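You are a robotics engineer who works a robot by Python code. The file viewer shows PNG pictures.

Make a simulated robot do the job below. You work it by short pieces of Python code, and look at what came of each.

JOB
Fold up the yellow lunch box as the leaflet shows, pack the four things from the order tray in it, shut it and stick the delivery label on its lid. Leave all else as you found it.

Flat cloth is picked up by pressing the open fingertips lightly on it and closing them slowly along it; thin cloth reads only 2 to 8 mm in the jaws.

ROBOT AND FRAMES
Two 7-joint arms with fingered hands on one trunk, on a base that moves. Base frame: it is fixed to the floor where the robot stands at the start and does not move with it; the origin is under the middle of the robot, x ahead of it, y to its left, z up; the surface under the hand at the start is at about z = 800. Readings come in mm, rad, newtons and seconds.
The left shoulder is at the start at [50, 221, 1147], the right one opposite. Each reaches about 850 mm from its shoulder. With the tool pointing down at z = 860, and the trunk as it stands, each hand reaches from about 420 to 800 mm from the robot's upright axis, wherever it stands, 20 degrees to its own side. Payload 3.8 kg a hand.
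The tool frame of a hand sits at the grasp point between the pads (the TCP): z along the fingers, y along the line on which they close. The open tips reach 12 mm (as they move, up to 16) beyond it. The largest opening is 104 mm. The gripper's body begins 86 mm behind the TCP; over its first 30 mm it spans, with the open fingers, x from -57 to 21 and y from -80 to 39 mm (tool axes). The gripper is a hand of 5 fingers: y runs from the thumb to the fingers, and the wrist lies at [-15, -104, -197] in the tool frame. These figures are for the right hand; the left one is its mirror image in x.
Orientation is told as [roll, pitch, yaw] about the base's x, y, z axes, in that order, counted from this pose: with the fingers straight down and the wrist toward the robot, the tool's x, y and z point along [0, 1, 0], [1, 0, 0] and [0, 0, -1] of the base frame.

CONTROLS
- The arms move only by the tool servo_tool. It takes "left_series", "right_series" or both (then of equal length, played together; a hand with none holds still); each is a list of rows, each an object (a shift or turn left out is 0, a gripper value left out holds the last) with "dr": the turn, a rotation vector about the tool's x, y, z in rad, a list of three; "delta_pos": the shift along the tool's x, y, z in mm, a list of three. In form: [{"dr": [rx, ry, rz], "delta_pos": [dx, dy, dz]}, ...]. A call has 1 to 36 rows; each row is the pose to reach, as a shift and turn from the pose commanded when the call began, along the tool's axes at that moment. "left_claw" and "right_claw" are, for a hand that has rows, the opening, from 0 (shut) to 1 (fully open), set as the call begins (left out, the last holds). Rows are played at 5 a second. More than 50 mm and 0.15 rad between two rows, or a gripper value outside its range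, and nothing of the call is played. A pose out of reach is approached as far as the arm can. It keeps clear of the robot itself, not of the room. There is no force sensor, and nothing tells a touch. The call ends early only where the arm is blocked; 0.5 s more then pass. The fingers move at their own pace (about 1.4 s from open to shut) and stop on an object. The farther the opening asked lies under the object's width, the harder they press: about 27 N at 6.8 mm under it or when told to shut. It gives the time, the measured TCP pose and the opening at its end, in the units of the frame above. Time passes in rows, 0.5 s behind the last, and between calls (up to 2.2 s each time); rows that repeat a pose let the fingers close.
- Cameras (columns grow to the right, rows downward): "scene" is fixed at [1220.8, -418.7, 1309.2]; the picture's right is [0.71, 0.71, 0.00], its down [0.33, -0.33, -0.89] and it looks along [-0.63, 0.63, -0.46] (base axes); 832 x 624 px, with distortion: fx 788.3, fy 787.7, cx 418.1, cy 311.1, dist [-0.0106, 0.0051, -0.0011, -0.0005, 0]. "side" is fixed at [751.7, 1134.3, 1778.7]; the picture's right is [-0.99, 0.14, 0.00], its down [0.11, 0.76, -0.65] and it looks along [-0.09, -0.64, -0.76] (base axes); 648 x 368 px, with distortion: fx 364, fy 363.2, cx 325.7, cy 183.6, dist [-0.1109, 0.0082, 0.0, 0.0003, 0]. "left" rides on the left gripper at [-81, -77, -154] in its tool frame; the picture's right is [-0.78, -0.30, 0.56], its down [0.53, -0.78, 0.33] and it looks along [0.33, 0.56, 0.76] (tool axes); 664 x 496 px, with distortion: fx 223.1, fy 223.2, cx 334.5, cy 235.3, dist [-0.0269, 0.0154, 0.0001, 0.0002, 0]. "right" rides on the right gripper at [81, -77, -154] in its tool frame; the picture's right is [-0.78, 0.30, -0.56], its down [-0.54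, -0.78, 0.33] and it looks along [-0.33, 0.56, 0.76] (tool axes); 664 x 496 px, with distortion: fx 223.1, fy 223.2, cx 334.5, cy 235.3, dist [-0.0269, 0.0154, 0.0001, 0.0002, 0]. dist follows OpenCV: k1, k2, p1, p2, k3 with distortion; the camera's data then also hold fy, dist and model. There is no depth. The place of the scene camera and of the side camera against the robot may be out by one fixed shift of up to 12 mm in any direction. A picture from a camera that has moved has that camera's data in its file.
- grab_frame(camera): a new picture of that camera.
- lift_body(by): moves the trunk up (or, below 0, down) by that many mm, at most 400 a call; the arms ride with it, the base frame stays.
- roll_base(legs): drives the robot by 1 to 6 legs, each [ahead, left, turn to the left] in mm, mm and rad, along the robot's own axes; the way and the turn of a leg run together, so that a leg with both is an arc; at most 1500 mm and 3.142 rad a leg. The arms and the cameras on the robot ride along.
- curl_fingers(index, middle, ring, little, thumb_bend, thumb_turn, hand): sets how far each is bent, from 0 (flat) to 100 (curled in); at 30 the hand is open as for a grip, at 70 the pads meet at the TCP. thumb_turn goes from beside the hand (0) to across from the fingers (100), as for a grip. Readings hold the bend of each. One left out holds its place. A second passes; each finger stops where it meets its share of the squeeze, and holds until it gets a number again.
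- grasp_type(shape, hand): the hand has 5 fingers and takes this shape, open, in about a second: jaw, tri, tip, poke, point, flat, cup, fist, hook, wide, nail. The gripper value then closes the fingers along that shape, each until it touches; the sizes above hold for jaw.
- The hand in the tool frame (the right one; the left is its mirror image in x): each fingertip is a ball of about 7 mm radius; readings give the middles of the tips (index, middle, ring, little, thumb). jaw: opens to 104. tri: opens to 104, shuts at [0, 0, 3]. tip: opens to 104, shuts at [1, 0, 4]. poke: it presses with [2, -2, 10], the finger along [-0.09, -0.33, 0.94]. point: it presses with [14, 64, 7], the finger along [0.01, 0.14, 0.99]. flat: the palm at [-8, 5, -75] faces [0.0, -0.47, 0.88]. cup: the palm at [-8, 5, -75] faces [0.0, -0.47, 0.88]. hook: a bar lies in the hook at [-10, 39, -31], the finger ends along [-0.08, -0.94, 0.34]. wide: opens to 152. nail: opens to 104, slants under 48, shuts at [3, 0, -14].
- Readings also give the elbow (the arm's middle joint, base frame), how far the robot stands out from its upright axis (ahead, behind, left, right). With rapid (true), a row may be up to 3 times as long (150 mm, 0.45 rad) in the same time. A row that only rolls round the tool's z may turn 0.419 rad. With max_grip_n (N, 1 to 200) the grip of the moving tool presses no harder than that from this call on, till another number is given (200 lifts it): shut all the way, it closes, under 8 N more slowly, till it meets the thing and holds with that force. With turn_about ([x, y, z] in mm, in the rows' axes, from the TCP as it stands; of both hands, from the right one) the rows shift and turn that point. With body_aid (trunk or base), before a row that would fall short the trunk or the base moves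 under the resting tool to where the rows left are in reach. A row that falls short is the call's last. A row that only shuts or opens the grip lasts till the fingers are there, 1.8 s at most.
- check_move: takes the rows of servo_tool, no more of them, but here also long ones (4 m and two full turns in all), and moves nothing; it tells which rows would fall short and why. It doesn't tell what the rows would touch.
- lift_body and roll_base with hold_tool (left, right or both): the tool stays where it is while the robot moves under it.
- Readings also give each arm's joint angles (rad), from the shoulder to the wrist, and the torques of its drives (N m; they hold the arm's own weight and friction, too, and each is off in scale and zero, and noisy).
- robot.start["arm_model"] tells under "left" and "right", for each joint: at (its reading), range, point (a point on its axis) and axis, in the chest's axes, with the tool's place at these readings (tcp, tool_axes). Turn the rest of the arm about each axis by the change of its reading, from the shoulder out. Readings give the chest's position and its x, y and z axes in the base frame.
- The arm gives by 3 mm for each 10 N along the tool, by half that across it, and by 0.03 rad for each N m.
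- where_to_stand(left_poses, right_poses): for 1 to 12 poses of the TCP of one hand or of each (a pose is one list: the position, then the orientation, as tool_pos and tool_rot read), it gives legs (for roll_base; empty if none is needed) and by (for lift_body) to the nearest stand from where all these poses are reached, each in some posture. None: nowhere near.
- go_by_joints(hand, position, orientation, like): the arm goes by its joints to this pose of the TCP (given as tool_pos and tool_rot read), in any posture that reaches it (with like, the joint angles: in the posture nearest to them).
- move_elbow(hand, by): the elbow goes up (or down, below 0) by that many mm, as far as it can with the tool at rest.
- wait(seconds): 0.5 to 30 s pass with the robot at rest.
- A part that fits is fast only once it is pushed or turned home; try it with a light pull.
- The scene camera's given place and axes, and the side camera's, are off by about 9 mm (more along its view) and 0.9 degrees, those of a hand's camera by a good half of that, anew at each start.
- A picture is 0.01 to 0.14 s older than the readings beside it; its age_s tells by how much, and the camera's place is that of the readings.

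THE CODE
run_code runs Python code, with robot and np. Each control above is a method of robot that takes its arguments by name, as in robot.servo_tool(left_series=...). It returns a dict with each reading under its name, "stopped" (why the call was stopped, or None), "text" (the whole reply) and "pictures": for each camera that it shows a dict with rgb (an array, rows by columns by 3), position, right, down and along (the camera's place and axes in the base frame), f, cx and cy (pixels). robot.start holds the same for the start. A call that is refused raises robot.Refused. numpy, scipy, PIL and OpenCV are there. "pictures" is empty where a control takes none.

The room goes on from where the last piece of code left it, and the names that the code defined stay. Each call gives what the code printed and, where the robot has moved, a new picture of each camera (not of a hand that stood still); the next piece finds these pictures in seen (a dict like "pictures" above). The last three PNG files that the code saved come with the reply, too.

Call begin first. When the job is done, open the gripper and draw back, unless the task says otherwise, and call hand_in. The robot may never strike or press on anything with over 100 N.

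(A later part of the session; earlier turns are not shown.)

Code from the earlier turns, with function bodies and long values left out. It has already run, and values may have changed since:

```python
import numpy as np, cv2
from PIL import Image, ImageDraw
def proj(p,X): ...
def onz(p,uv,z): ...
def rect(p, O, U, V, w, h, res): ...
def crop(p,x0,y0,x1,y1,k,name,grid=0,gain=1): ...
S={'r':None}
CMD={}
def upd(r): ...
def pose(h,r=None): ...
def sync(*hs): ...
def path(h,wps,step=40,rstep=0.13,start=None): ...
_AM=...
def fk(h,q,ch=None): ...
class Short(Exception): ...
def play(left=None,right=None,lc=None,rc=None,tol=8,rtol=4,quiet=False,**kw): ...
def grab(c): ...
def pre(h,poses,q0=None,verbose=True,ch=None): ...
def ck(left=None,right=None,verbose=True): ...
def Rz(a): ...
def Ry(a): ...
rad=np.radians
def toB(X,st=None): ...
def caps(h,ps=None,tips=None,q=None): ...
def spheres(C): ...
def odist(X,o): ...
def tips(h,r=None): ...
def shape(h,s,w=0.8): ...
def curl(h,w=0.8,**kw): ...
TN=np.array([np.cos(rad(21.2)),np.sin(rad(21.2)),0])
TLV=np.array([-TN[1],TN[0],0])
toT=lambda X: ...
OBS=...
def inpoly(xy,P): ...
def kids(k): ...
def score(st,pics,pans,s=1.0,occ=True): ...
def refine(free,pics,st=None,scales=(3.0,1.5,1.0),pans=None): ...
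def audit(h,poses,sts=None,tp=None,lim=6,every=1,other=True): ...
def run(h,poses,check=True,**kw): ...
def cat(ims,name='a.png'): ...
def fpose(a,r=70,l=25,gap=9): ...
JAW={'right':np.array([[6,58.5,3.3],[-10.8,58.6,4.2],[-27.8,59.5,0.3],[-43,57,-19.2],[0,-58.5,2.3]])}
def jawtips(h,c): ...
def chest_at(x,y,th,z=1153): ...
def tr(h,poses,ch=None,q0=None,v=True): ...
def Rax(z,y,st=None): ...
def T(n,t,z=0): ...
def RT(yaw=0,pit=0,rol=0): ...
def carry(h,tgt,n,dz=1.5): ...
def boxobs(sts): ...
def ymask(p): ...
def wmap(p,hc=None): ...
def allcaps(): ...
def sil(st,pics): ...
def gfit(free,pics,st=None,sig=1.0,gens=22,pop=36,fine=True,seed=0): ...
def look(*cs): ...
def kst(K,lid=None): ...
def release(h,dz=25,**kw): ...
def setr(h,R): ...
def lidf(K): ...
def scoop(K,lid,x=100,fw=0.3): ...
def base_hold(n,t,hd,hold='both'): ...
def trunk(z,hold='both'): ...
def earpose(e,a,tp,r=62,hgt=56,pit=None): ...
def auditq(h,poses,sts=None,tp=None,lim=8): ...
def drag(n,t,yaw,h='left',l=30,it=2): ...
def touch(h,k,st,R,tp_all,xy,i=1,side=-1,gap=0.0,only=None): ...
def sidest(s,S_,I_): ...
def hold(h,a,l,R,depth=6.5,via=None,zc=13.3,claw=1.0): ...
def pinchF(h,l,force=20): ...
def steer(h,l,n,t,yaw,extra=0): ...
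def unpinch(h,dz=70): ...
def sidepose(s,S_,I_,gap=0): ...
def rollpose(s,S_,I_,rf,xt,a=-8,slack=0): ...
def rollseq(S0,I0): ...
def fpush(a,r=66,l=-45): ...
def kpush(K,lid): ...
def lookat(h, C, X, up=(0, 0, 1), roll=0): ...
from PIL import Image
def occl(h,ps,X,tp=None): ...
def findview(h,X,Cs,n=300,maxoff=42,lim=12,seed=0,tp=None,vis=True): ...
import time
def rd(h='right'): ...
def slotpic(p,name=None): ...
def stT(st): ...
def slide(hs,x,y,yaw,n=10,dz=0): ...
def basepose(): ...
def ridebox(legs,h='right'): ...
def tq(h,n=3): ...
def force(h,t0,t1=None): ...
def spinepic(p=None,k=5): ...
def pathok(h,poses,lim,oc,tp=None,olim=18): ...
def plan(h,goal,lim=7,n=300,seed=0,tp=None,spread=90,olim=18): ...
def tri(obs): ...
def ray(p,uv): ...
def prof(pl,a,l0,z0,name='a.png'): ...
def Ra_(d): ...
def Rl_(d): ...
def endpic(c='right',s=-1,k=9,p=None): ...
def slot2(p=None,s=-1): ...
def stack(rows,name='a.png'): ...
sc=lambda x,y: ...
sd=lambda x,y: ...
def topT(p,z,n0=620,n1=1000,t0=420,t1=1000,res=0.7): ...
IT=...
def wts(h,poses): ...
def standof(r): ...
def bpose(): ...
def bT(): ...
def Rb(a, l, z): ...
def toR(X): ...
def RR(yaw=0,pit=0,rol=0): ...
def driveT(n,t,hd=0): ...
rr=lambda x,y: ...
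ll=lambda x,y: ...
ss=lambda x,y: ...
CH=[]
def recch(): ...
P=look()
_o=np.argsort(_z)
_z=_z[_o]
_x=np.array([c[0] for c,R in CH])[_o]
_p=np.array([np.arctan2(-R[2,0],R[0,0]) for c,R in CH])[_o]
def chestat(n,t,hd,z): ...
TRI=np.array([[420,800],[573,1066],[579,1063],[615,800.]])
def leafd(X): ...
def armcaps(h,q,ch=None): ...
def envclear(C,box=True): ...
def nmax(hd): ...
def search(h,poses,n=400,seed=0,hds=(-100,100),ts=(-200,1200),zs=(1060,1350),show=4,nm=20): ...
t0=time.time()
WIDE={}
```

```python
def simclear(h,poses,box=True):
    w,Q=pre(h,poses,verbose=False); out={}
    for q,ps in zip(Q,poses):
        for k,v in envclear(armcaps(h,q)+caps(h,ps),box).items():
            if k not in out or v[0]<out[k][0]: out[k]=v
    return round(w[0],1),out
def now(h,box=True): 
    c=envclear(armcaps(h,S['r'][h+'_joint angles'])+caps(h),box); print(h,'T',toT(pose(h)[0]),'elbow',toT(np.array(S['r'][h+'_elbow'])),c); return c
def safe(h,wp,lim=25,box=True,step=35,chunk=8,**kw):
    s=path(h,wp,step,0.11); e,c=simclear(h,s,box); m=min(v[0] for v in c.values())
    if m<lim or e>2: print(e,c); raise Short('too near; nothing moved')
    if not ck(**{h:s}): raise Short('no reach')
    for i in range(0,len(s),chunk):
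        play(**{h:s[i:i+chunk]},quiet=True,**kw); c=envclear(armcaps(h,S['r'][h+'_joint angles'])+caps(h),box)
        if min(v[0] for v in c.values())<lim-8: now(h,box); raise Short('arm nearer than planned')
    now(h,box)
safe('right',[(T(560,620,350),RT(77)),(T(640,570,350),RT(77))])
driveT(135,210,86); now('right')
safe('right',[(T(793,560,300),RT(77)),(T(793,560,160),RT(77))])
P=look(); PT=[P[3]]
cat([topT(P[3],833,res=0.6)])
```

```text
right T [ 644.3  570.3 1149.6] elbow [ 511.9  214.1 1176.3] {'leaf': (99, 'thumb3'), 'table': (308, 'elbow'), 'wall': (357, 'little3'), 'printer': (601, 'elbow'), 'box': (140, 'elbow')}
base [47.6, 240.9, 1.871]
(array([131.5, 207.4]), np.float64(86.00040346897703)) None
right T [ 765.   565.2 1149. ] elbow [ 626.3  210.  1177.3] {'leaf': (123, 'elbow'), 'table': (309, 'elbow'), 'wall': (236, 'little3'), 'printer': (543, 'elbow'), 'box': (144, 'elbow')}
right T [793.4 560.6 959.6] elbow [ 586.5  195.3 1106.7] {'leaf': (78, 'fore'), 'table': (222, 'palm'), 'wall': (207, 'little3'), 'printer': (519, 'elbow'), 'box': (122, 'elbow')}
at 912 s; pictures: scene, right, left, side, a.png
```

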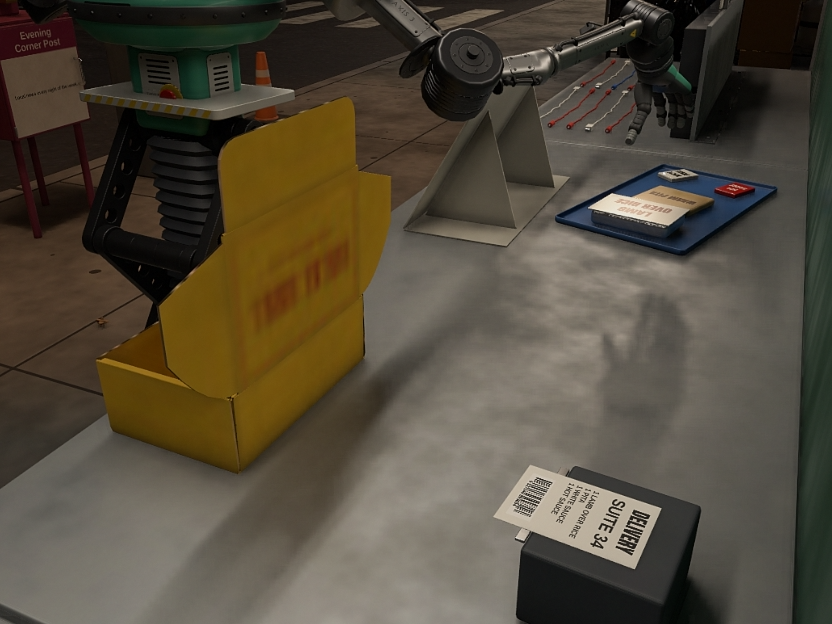

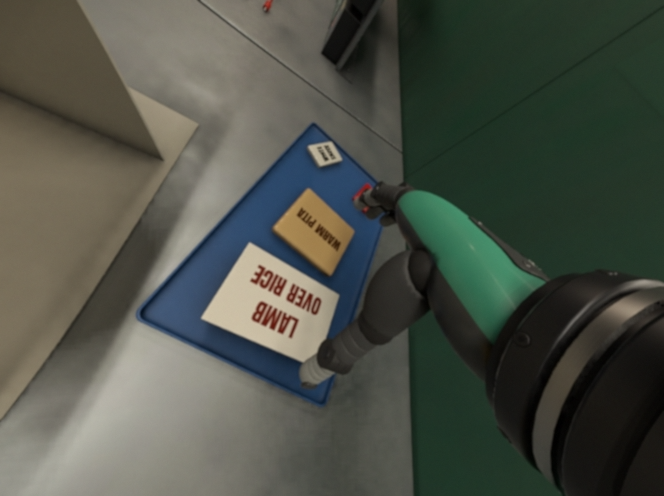

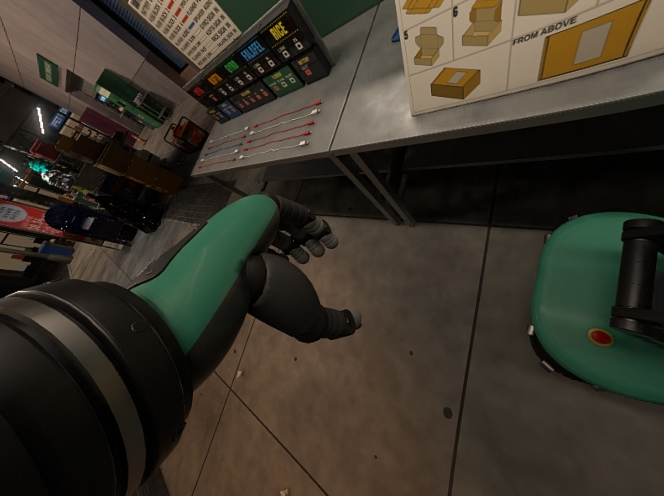

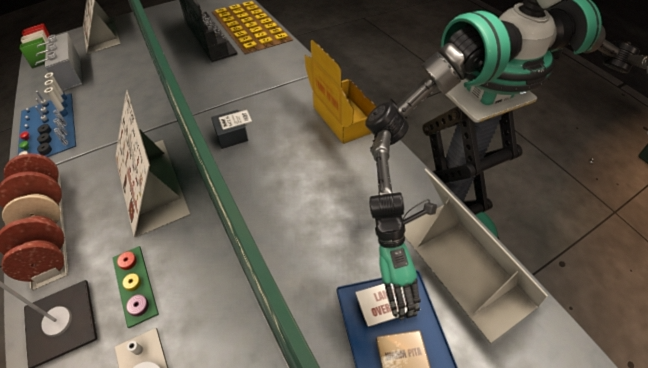

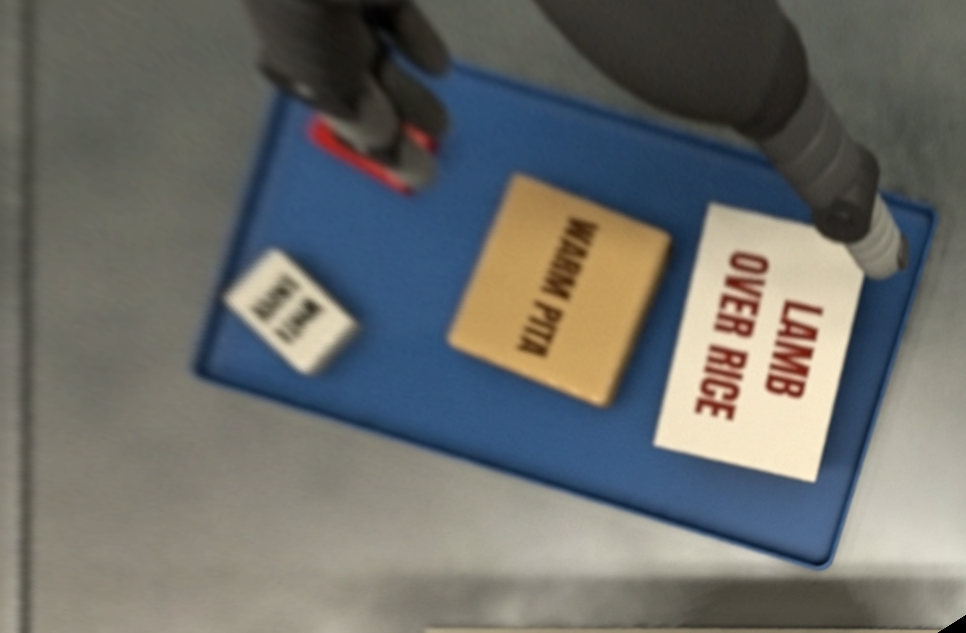

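```python
IT['lamb']['c']=(794.5,542.5)
R=RT(77); c=T(*IT['lamb']['c'],0)+R@np.array([5,2,0])
play(right=[CMD['right']]*2,rc=0.8,quiet=True)
safe('right',[(c+[0,0,70],R)]); sync('right')
safe('right',[(c+[0,0,45],R)],step=10)
print([toT(x).round() for x in tips('right')])
pr=grab('right'); 
def mark(p,pts,name='a.png',box=None,k=3):
    uv=proj(p,np.array(pts)); box=box or [int(max(0,uv[:,0].min()-60)),int(max(0,uv[:,1].min()-60)),int(min(p['rgb'].shape[1],uv[:,0].max()+60)),int(min(p['rgb'].shape[0],uv[:,1].max()+60))]
    im=crop(p,*box,k,None,gain=1.3); d=ImageDraw.Draw(im)
    for x,y in (uv-box[:2]+.5)*k: d.ellipse([x-3,y-3,x+3,y+3],outline=(255,0,255))
    if name: im.save(name)
    return im
def corners(it,z=None):
    a=rad(it['ang']); u=np.array([np.cos(a),np.sin(a)]); v=np.array([-u[1],u[0]]); c=np.array(it['c'])
    return [T(*(c+i*u*it['L']/2+j*v*it['W']/2),(z or it['top'])-800) for i,j in ((1,1),(1,-1),(-1,-1),(-1,1))]
pts=corners(IT['lamb'])+corners(IT['pita'])
cat([mark(pr,pts,None,k=2),mark(grab('scene'),pts,None,k=3.5)])
```

```text
right T [790.1 545.6 870.3] elbow [ 567.7  190.7 1083.4] {'leaf': (56, 'fore'), 'table': (132, 'palm'), 'wall': (214, 'little3'), 'printer': (517, 'elbow'), 'box': (117, 'elbow')}
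right T [788.7 546.  845.3] elbow [ 561.8  193.1 1077.2] {'leaf': (50, 'fore'), 'table': (107, 'palm'), 'wall': (216, 'little3'), 'printer': (523, 'elbow'), 'box': (123, 'elbow')}
[array([798., 612., 849.]), array([815., 610., 847.]), array([832., 605., 851.]), array([845., 600., 870.]), array([773., 479., 848.])]
at 915 s; pictures: scene, right, side, a.png
```

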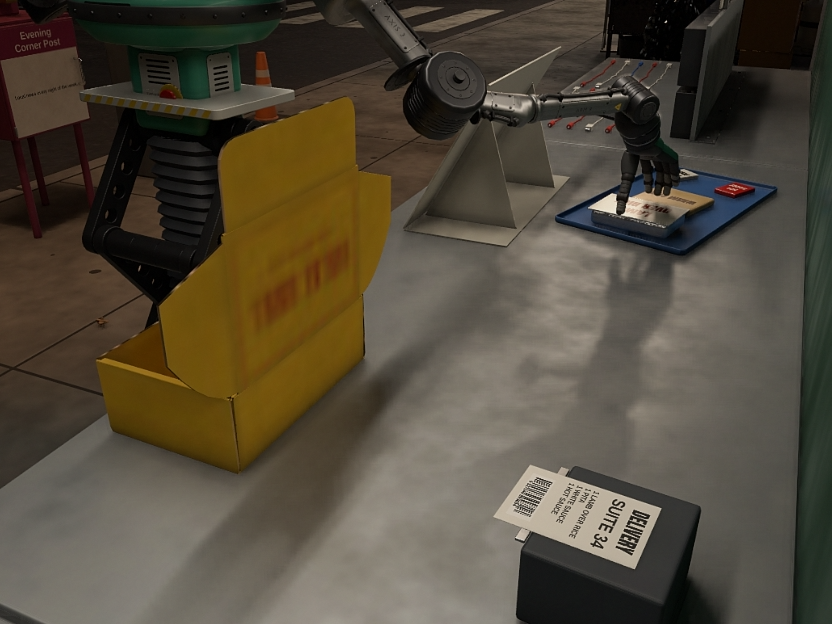

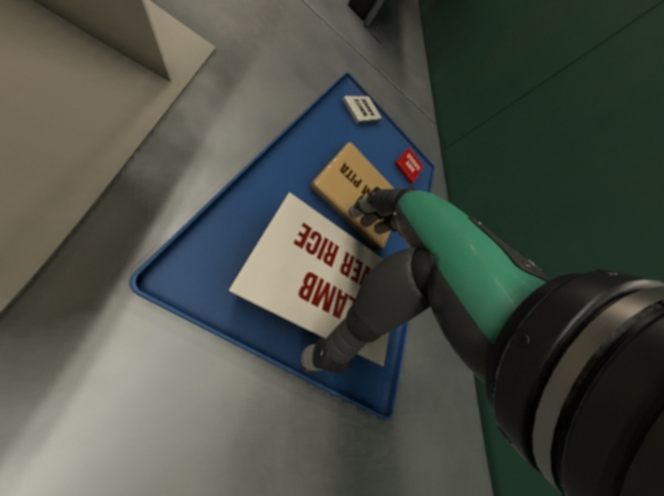

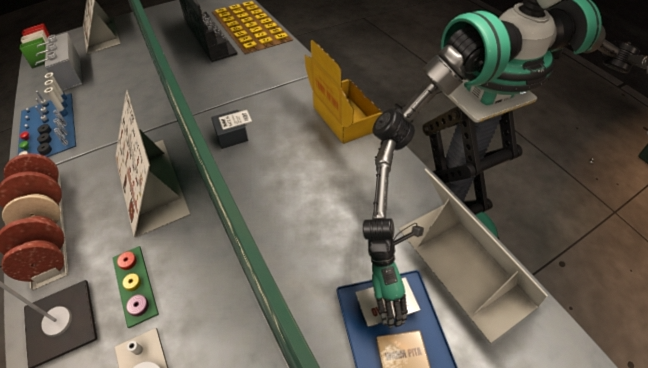

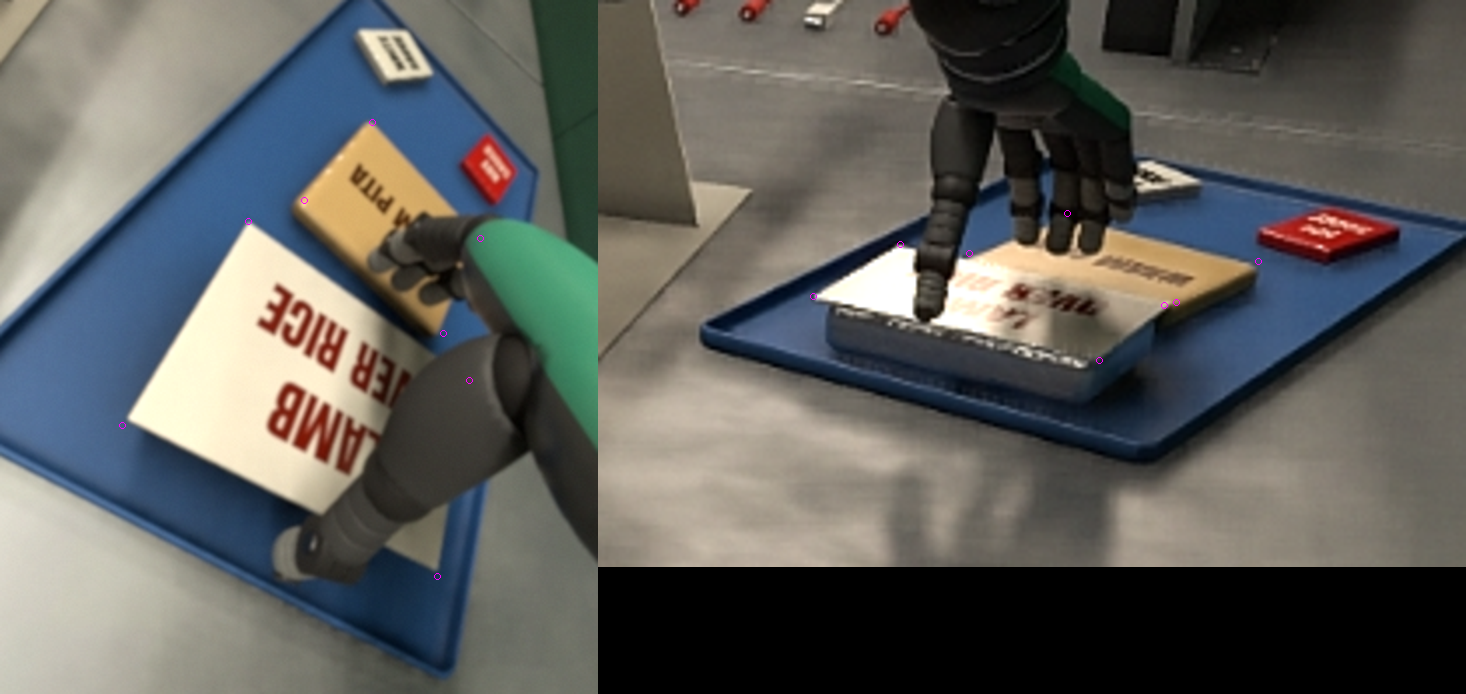

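```python
safe('right',[(c+[0,0,17.5],R)],step=8)
play(right=[CMD['right']]*5,rc=0.0,max_grip_n=15); print(S['r']['right_fingertips'],S['r']['right_bend'])
t0=np.array(S['r']['right_joint torques'])
safe('right',[(c+[0,0,60],R)],step=8); print(S['r']['right_finger_gap'],S['r']['right_fingertips'],force('right',t0))
crop(grab('scene'),560,90,790,265,4,'a.png',gain=1.4)
```

```text
right T [790.9 547.  818.6] elbow [ 558.   204.4 1070.5] {'leaf': (43, 'fore'), 'table': (81, 'palm'), 'wall': (213, 'little3'), 'printer': (531, 'elbow'), 'box': (132, 'elbow')}
right at [540.4 795.1 821.6] err [1.1 0.7 4.1] rot [-0.3 -0.1 -0.1] gap 100.9 t 918.2
[[5.9, 60.0, 1.2], [-11.5, 50.7, 3.4], [-27.6, 50.6, -0.1], [-42.7, 56.8, -18.7], [-0.2, -61.1, 1.1]] [30.0, 36.0, 36.0, 31.0, 26.0, 97.0]
right T [790.  544.9 859.3] elbow [ 563.8  192.1 1078.1] {'leaf': (52, 'fore'), 'table': (121, 'palm'), 'wall': (216, 'little3'), 'printer': (521, 'elbow'), 'box': (121, 'elbow')}
101.7 [[5.6, 57.9, 3.0], [-11.5, 50.7, 3.4], [-27.6, 50.6, -0.1], [-43.0, 58.1, -19.8], [-1.2, -59.2, 1.6]] [-0.3 -2.4  7.9]
at 920 s; pictures: scene, right, side, a.png
```

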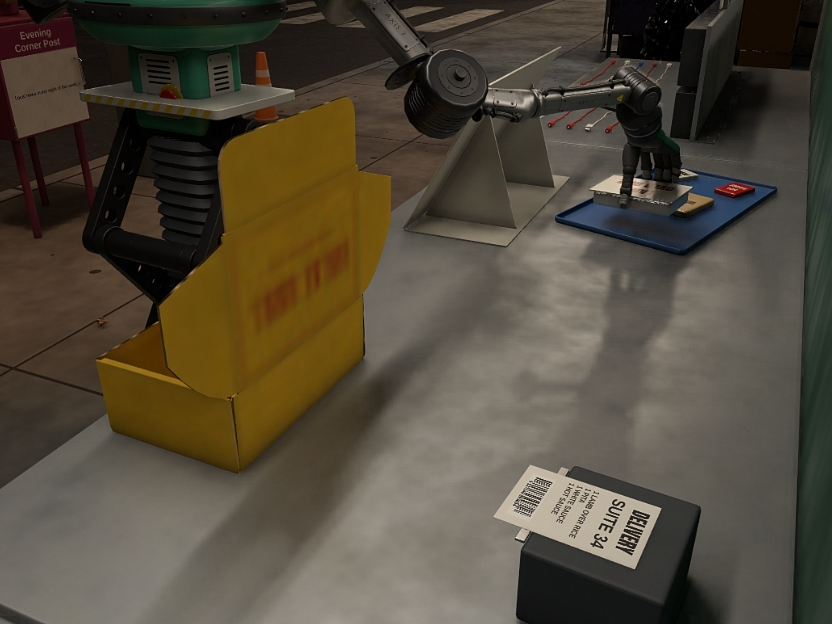

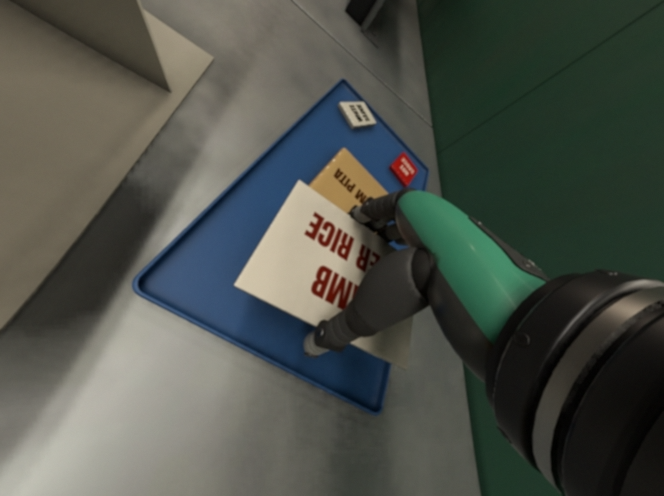

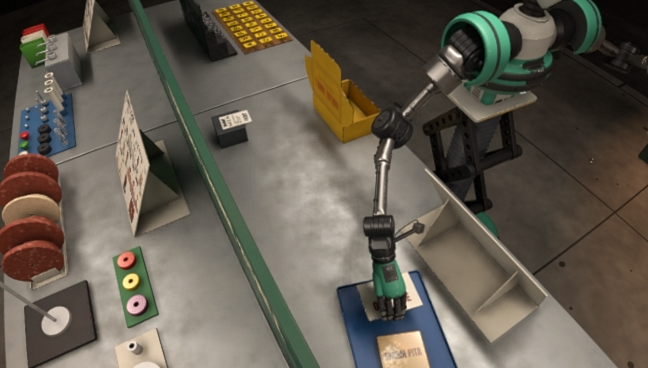

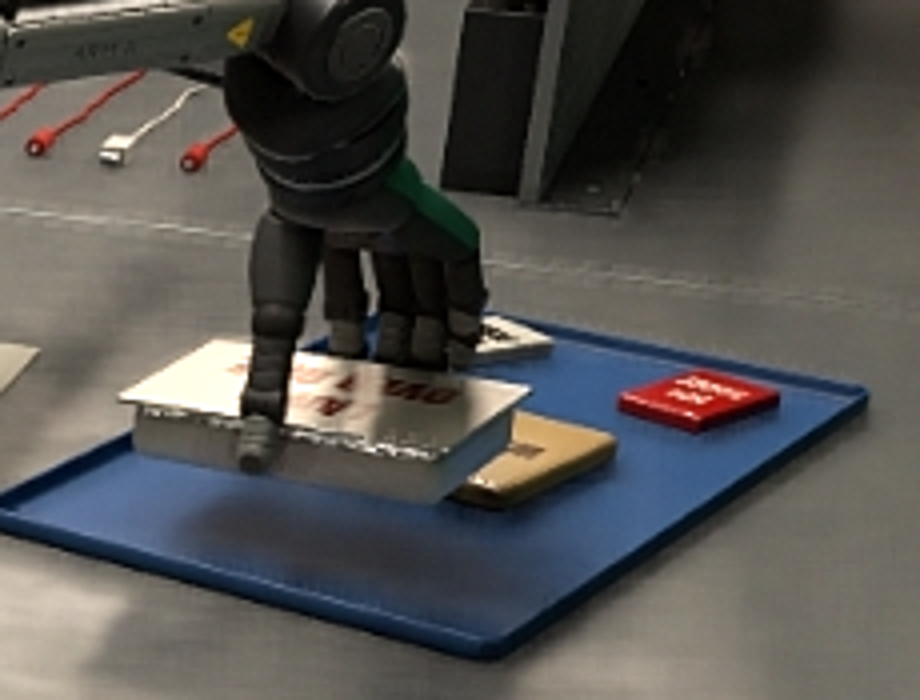

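```python
P=look(); s4=lambda x,y:(560+x/4-.5,90+y/4-.5)
p,R=pose('right'); H=[]
for a,b in [((119,400),(234.5,284.5)),((213,340),(299.5,179.5)),((432,460),(408,366))]:
    X,e=tri([(P[0],s4(*a)),(P[3],b)]); H.append((X-p)@R); print(H[-1],e)
print('centre',(H[1]+H[2])/2)
play(right=[CMD['right']]*2,rc=0.0,max_grip_n=20,quiet=True)
safe('right',[(T(790,545,200),RT(77)),(T(780,560,350),RT(77))],step=25)
print(S['r']['right_finger_gap'],S['r']['right_fingertips'])
```

```text
[ 69.9 -49.7  -5.8] [0.4, 0.4]
[70.4 48.1 -9.3] [1.1, 1.1]
[-75.2 -50.1 -12.6] [5.4, 5.4]
centre [ -2.4  -1.  -10.9]
right T [ 780.3  560.8 1149.4] elbow [ 632.8  203.5 1184. ] {'leaf': (132, 'elbow'), 'table': (318, 'elbow'), 'wall': (228, 'palm'), 'printer': (545, 'elbow'), 'box': (145, 'elbow')}
27.9 [[6.2, 32.0, 3.9], [-10.7, 7.4, 3.9], [-26.7, 17.1, -0.3], [-43.0, 43.8, -12.5], [1.2, -23.5, 3.2]]
at 925 s; pictures: scene, right, side
```

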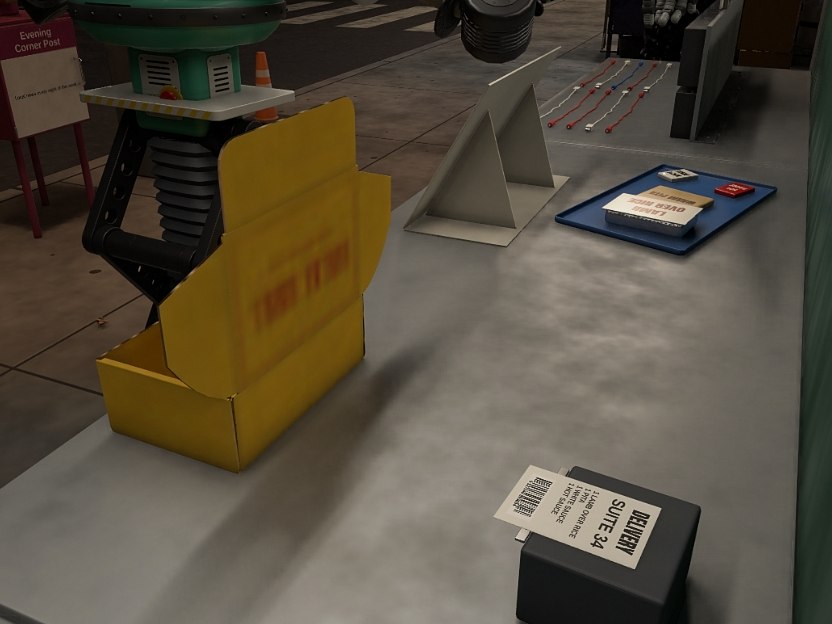

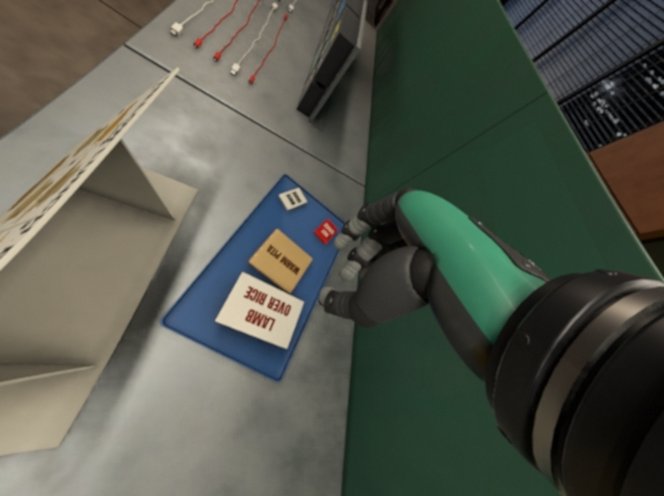

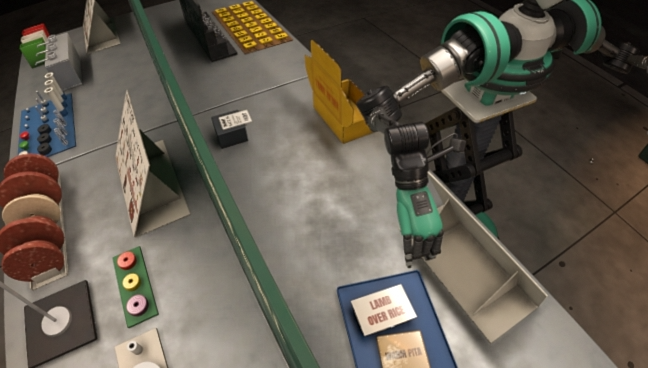

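```python
for i in range(3):
    r=upd(robot.wait(seconds=0.7)); print(r['t'],r['right_fingertips'],r['right_bend'])
play(right=[CMD['right']]*2,rc=0.85,quiet=True)
safe('right',[(T(793,560,300),RT(77)),(T(800,575,130),RT(77))])
P=look(); a=topT(P[3],833,n0=660,n1=1000,t0=420,t1=900,res=0.55); b=crop(P[0],560,150,790,265,3.6,None,gain=1.4); cat([a,b])
```

```text
926.2 [[6.2, 5.6, 3.7], [-11.1, 2.9, 1.9], [-26.5, 3.3, 0.1], [-42.7, 42.3, -12.1], [0.2, -1.3, 0.8]] [70.0, 71.0, 71.0, 45.0, 72.0, 100.0]
926.9 [[7.0, 7.1, 3.5], [-11.1, 2.9, 1.9], [-27.3, 3.2, -0.5], [-43.3, 40.7, -11.7], [-0.5, 1.3, 1.0]] [70.0, 71.0, 71.0, 45.0, 70.0, 100.0]
927.6 [[7.0, 7.1, 3.5], [-11.1, 2.9, 1.9], [-27.3, 3.2, -0.5], [-43.3, 40.7, -11.7], [-0.5, 1.3, 1.0]] [70.0, 71.0, 71.0, 45.0, 70.0, 100.0]
right T [800.4 575.  928.5] elbow [ 597.3  206.8 1114.7] {'leaf': (74, 'fore'), 'table': (190, 'palm'), 'wall': (203, 'little3'), 'printer': (531, 'elbow'), 'box': (135, 'elbow')}
at 931 s; pictures: scene, right, side, a.png
```

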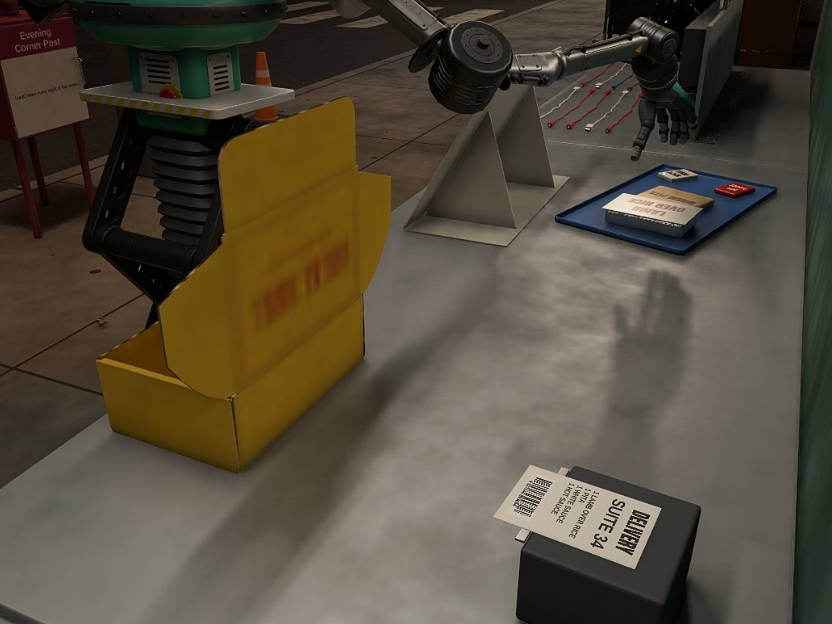

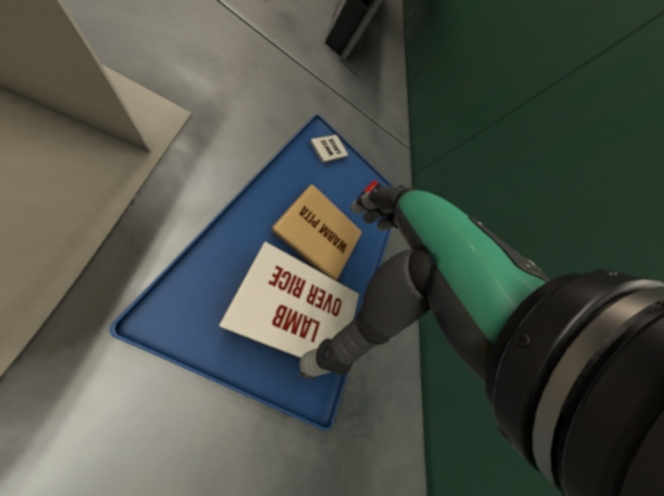

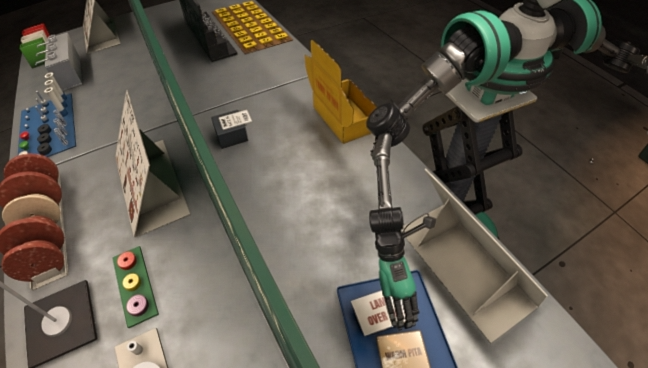

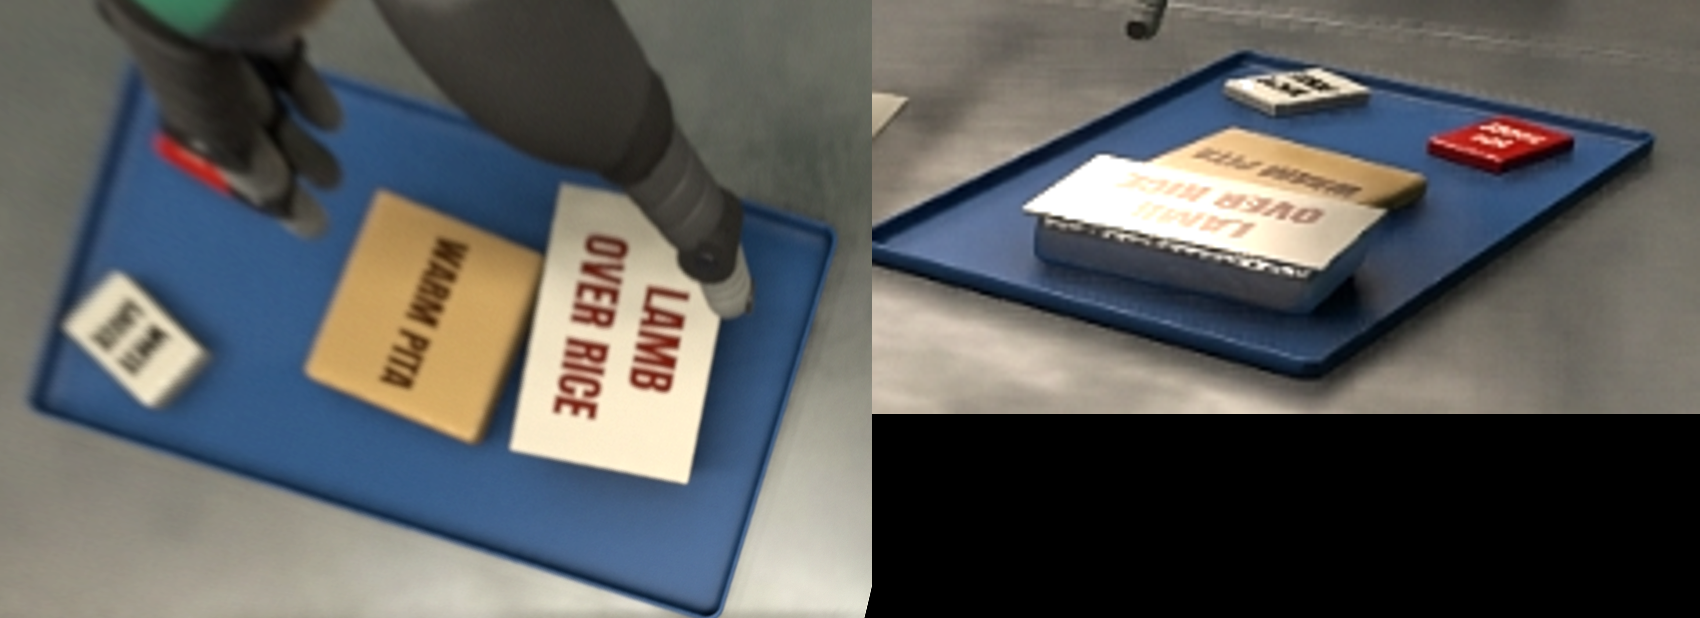

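```python
IT['lamb'].update(c=(816.7,557.4),ang=-10,L=148,W=99)
def handprof(h='right',x=0,res=0.3):
    p=grab(h); pp,R=pose(h); im=rect(p,pp+R@np.array([x,-95,-110.]),R[:,1],R[:,2],190,135,res); im=Image.fromarray((255*(im/255.)**0.55).astype(np.uint8)); d=ImageDraw.Draw(im)
    for y in range(-90,95,10):
        for z in range(-110,25,10): d.point([((y+95)/res,(z+110)/res),((y+95)/res+1,(z+110)/res)],fill=(255,0,0) if y==0 or z==0 else (0,255,255))
    for t in S['r'][h+'_fingertips'][::4]: u,v=(t[1]+95)/res,(t[2]+110)/res; d.ellipse([u-7/res,v-7/res,u+7/res,v+7/res],outline=(255,255,0))
    return im
play(right=[CMD['right']]*3,rc=0.66,max_grip_n=200,quiet=True); i1=handprof(); print(S['r']['right_fingertips'],S['r']['right_bend'])
curl('right',index=25,middle=25,ring=25,little=20,thumb_bend=46,thumb_turn=100); i2=handprof()
curl('right',index=42,middle=42,ring=42,little=40,thumb_bend=20,thumb_turn=100); i3=handprof()
stack([[i1,i2],[i3]])
```

```text
[[6.5, 56.5, 3.1], [-10.6, 56.8, 3.8], [-28.3, 58.4, 0.2], [-42.0, 53.5, -17.6], [-0.5, -58.1, 2.7]] [32.0, 31.0, 32.0, 35.0, 31.0, 97.0]
right [26.0, 25.0, 25.0, 24.0, 56.0, 98.0] [[7.0, 65.3, 0.3], [-11.1, 66.8, 2.5], [-27.9, 65.7, -3.5], [-45.9, 61.6, -22.6], [-0.4, -39.8, 2.9]]
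right [42.0, 42.0, 42.0, 40.0, 21.0, 97.0] [[6.4, 43.8, 3.4], [-10.8, 42.4, 4.2], [-27.9, 44.4, 0.4], [-42.9, 47.8, -14.2], [-0.8, -67.1, -1.5]]
at 936 s; pictures: scene, right, side, a.png
```

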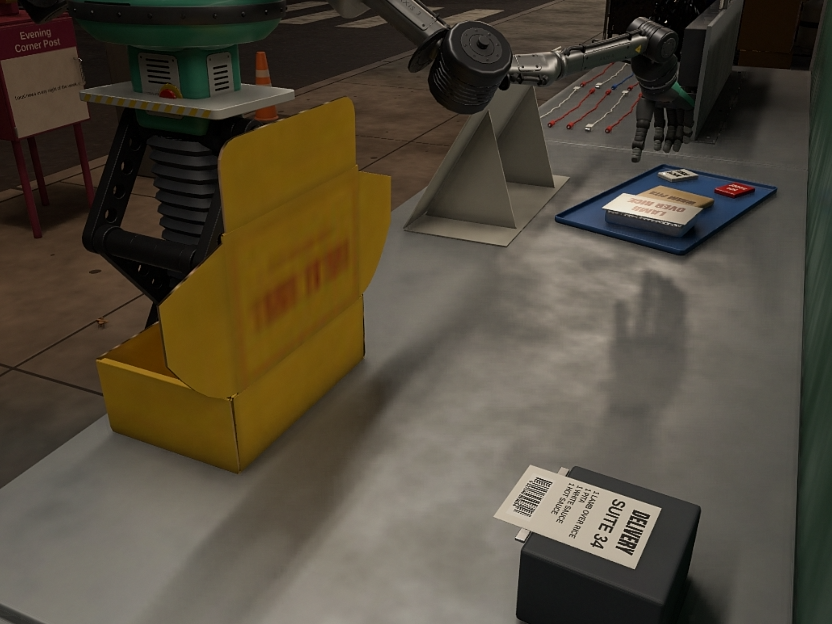

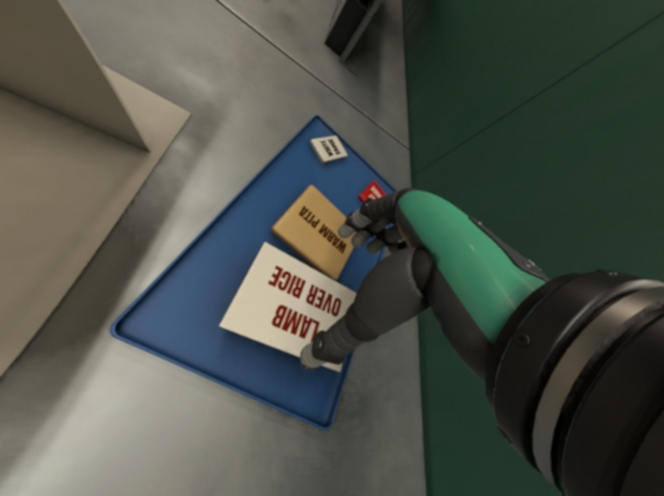

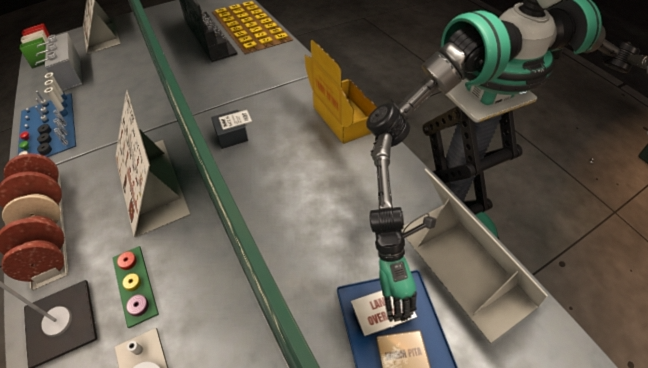

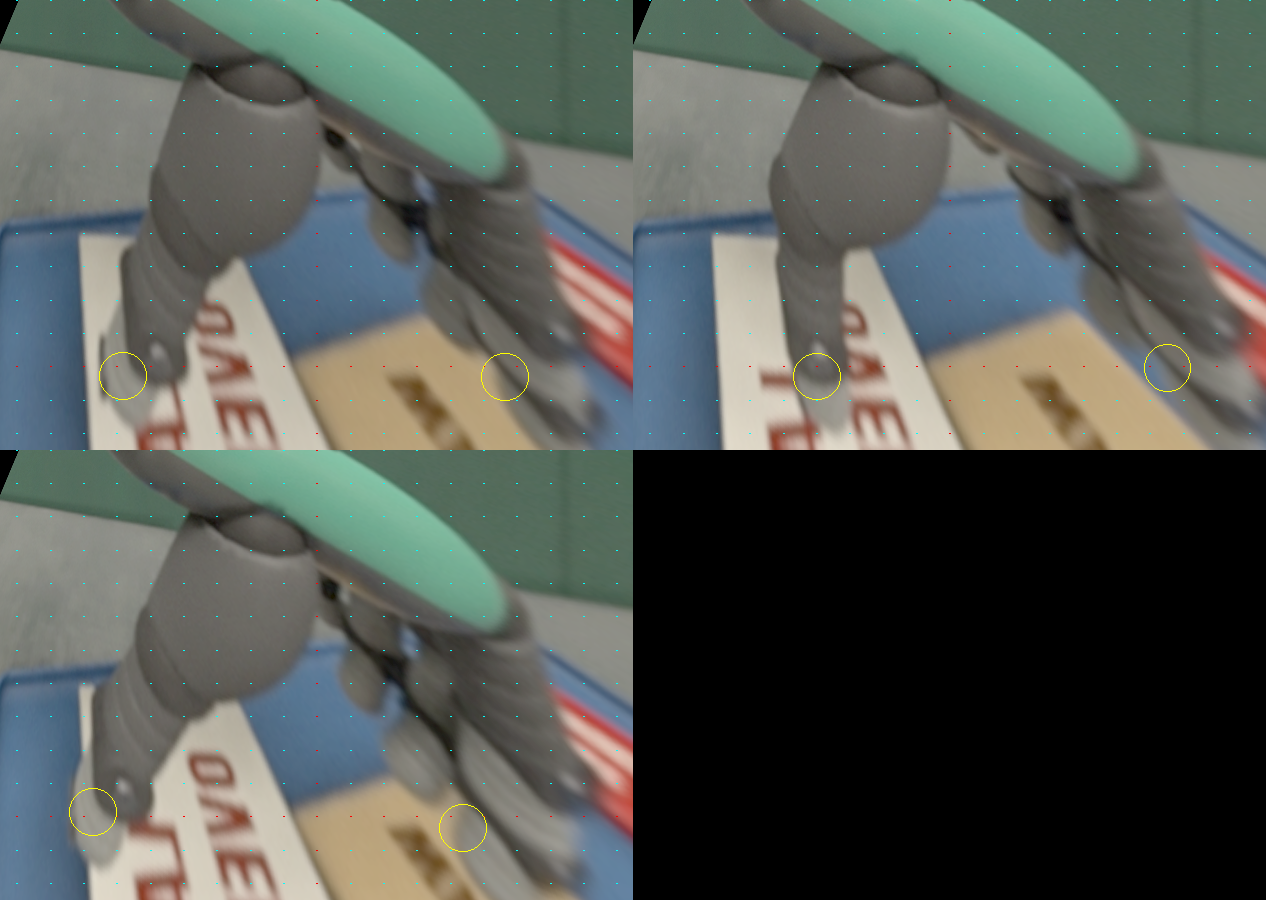

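```python
shape('right','wide')
safe('right',[(T(793,560,300),RT(77)),(T(760,570,360),RT(77)),(Rb(520,-200,1150),RR(0))])
X=CMD['right'][0]+[0,0,25]
Cs=[X+Rz(bpose()[2])@np.array([a,l,z]) for a in (-10,0,10) for l in (150,180) for z in (-10,0,10)]
V=findview('left',X,Cs,n=1500,maxoff=45)
```

```text
right T [ 367.   711.7 1150. ] elbow [ 556.8  350.9 1446.6] {'leaf': (190, 'little3'), 'table': (394, 'shoulder'), 'wall': (443, 'elbow'), 'printer': (722, 'shoulder'), 'box': (163, 'shoulder')}
176 C [-295.6  894.1  375. ] tcp [-167.2  882.1  232.9] off 45 q [ 0.6  0.1 -0.7  1.3  1.2 -0.9  0.9]
177 C [-295.2  904.1  375. ] tcp [-153.6  831.7  267.7] off 36 q [ 0.7  0.  -0.6  1.3  1.5 -1.1  0.8]
177 C [-295.6  894.1  375. ] tcp [-168.   855.2  237. ] off 45 q [ 0.6  0.1 -0.7  1.4  1.2 -1.   1. ]
177 C [-294.9  914.1  385. ] tcp [-159.   840.1  271.5] off 34 q [ 0.7  0.  -0.6  1.3  1.5 -1.1  0.9]
177 C [-295.2  904.1  375. ] tcp [-139.8  835.   286.3] off 30 q [ 0.6 -0.  -0.6  1.3  1.5 -1.   0.9]
at 943 s; pictures: scene, right, side
```

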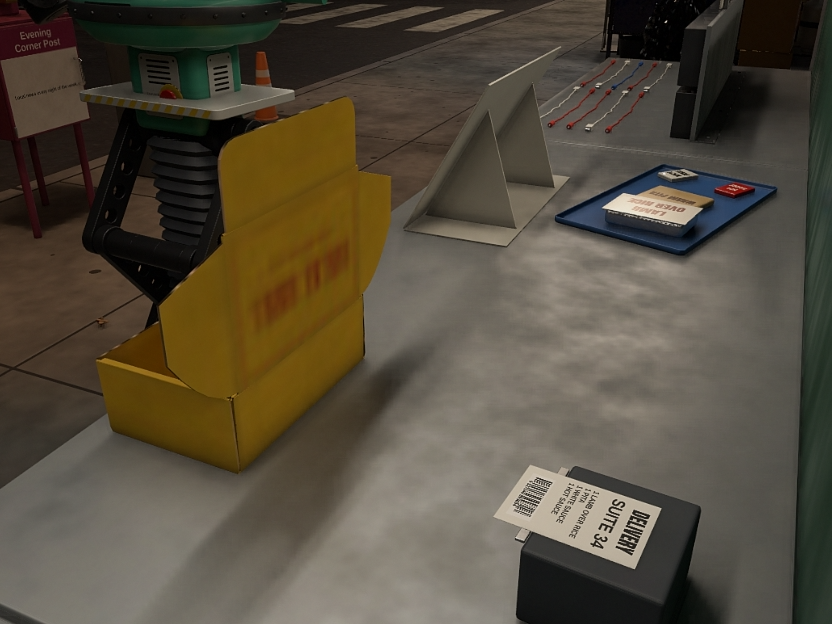

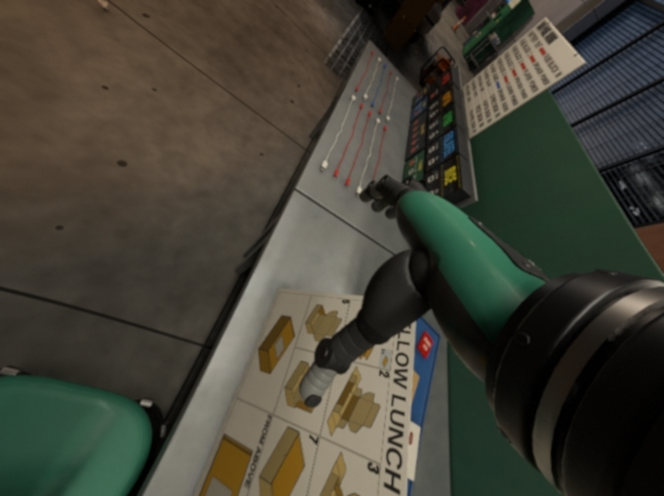

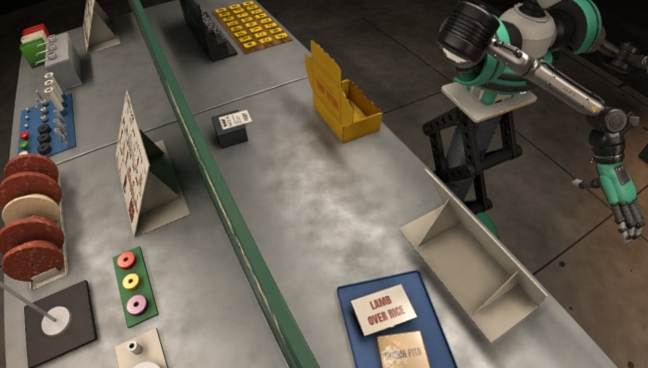

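```python
print(S['r']['right_joint angles'])
homeL=CMD['left']; wp=plan('left',V[0][1],lim=10,olim=25); run('left',wp)
def prof2(x=3,res=0.3):
    p=grab('left'); pp,R=pose('right'); im=rect(p,pp+R@np.array([x,-85,-70.]),R[:,1],R[:,2],175,90,res); im=Image.fromarray((255*(im/255.)**0.5).astype(np.uint8)); d=ImageDraw.Draw(im)
    for y in range(-80,90,10):
        for z in range(-70,20,10): d.point([((y+85)/res,(z+70)/res),((y+85)/res+1,(z+70)/res)],fill=(255,0,0) if y==0 or z==0 else (0,255,255))
    for t in S['r']['right_fingertips'][::4]: u,v=(t[1]+85)/res,(t[2]+70)/res; d.ellipse([u-7/res,v-7/res,u+7/res,v+7/res],outline=(255,255,0))
    return im
I=[]
play(right=[CMD['right']]*4,rc=0.66,quiet=True); I.append(prof2()); print(S['r']['right_fingertips'])
curl('right',index=25,middle=25,ring=25,little=20,thumb_bend=46,thumb_turn=100); I.append(prof2())
curl('right',index=42,middle=42,ring=42,little=40,thumb_bend=20,thumb_turn=100); I.append(prof2())
shape('right','jaw'); play(right=[CMD['right']]*4,rc=0.92,quiet=True); I.append(prof2()); print(S['r']['right_fingertips'])
play(right=[CMD['right']]*4,rc=0.45,quiet=True); I.append(prof2())
play(right=[CMD['right']]*5,rc=0.0,quiet=True); I.append(prof2())
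stack([I[:2],I[2:4],I[4:]])
```

```text
[-0.613, 2.374, 0.637, 1.943, 1.499, -0.817, 1.103]
left at [  71.7  773.6 1033.3] err [2.1 0.4 0.4] rot [-0.2  0.  -0.4] gap 57.7 t 946.1
[[6.2, 52.2, 4.8], [-10.7, 57.3, 3.8], [-27.7, 57.4, -0.8], [-43.4, 55.9, -18.7], [0.4, -58.5, 2.2]]
right [26.0, 25.0, 25.0, 24.0, 54.0, 98.0] [[6.3, 64.5, 0.7], [-11.3, 68.1, 2.8], [-28.4, 66.5, -1.9], [-46.4, 60.4, -21.9], [0.4, -39.4, 3.4]]
right [42.0, 42.0, 42.0, 40.0, 24.0, 97.0] [[5.7, 44.2, 4.4], [-11.0, 44.2, 3.7], [-27.3, 44.3, 0.3], [-43.4, 47.5, -15.0], [0.6, -67.9, -1.6]]
[[6.1, 54.9, 3.9], [-10.8, 55.0, 3.8], [-28.2, 55.1, -0.1], [-42.9, 55.0, -18.1], [-0.2, -55.8, 2.8]]
at 960 s; pictures: scene, right, left, side, a.png
```

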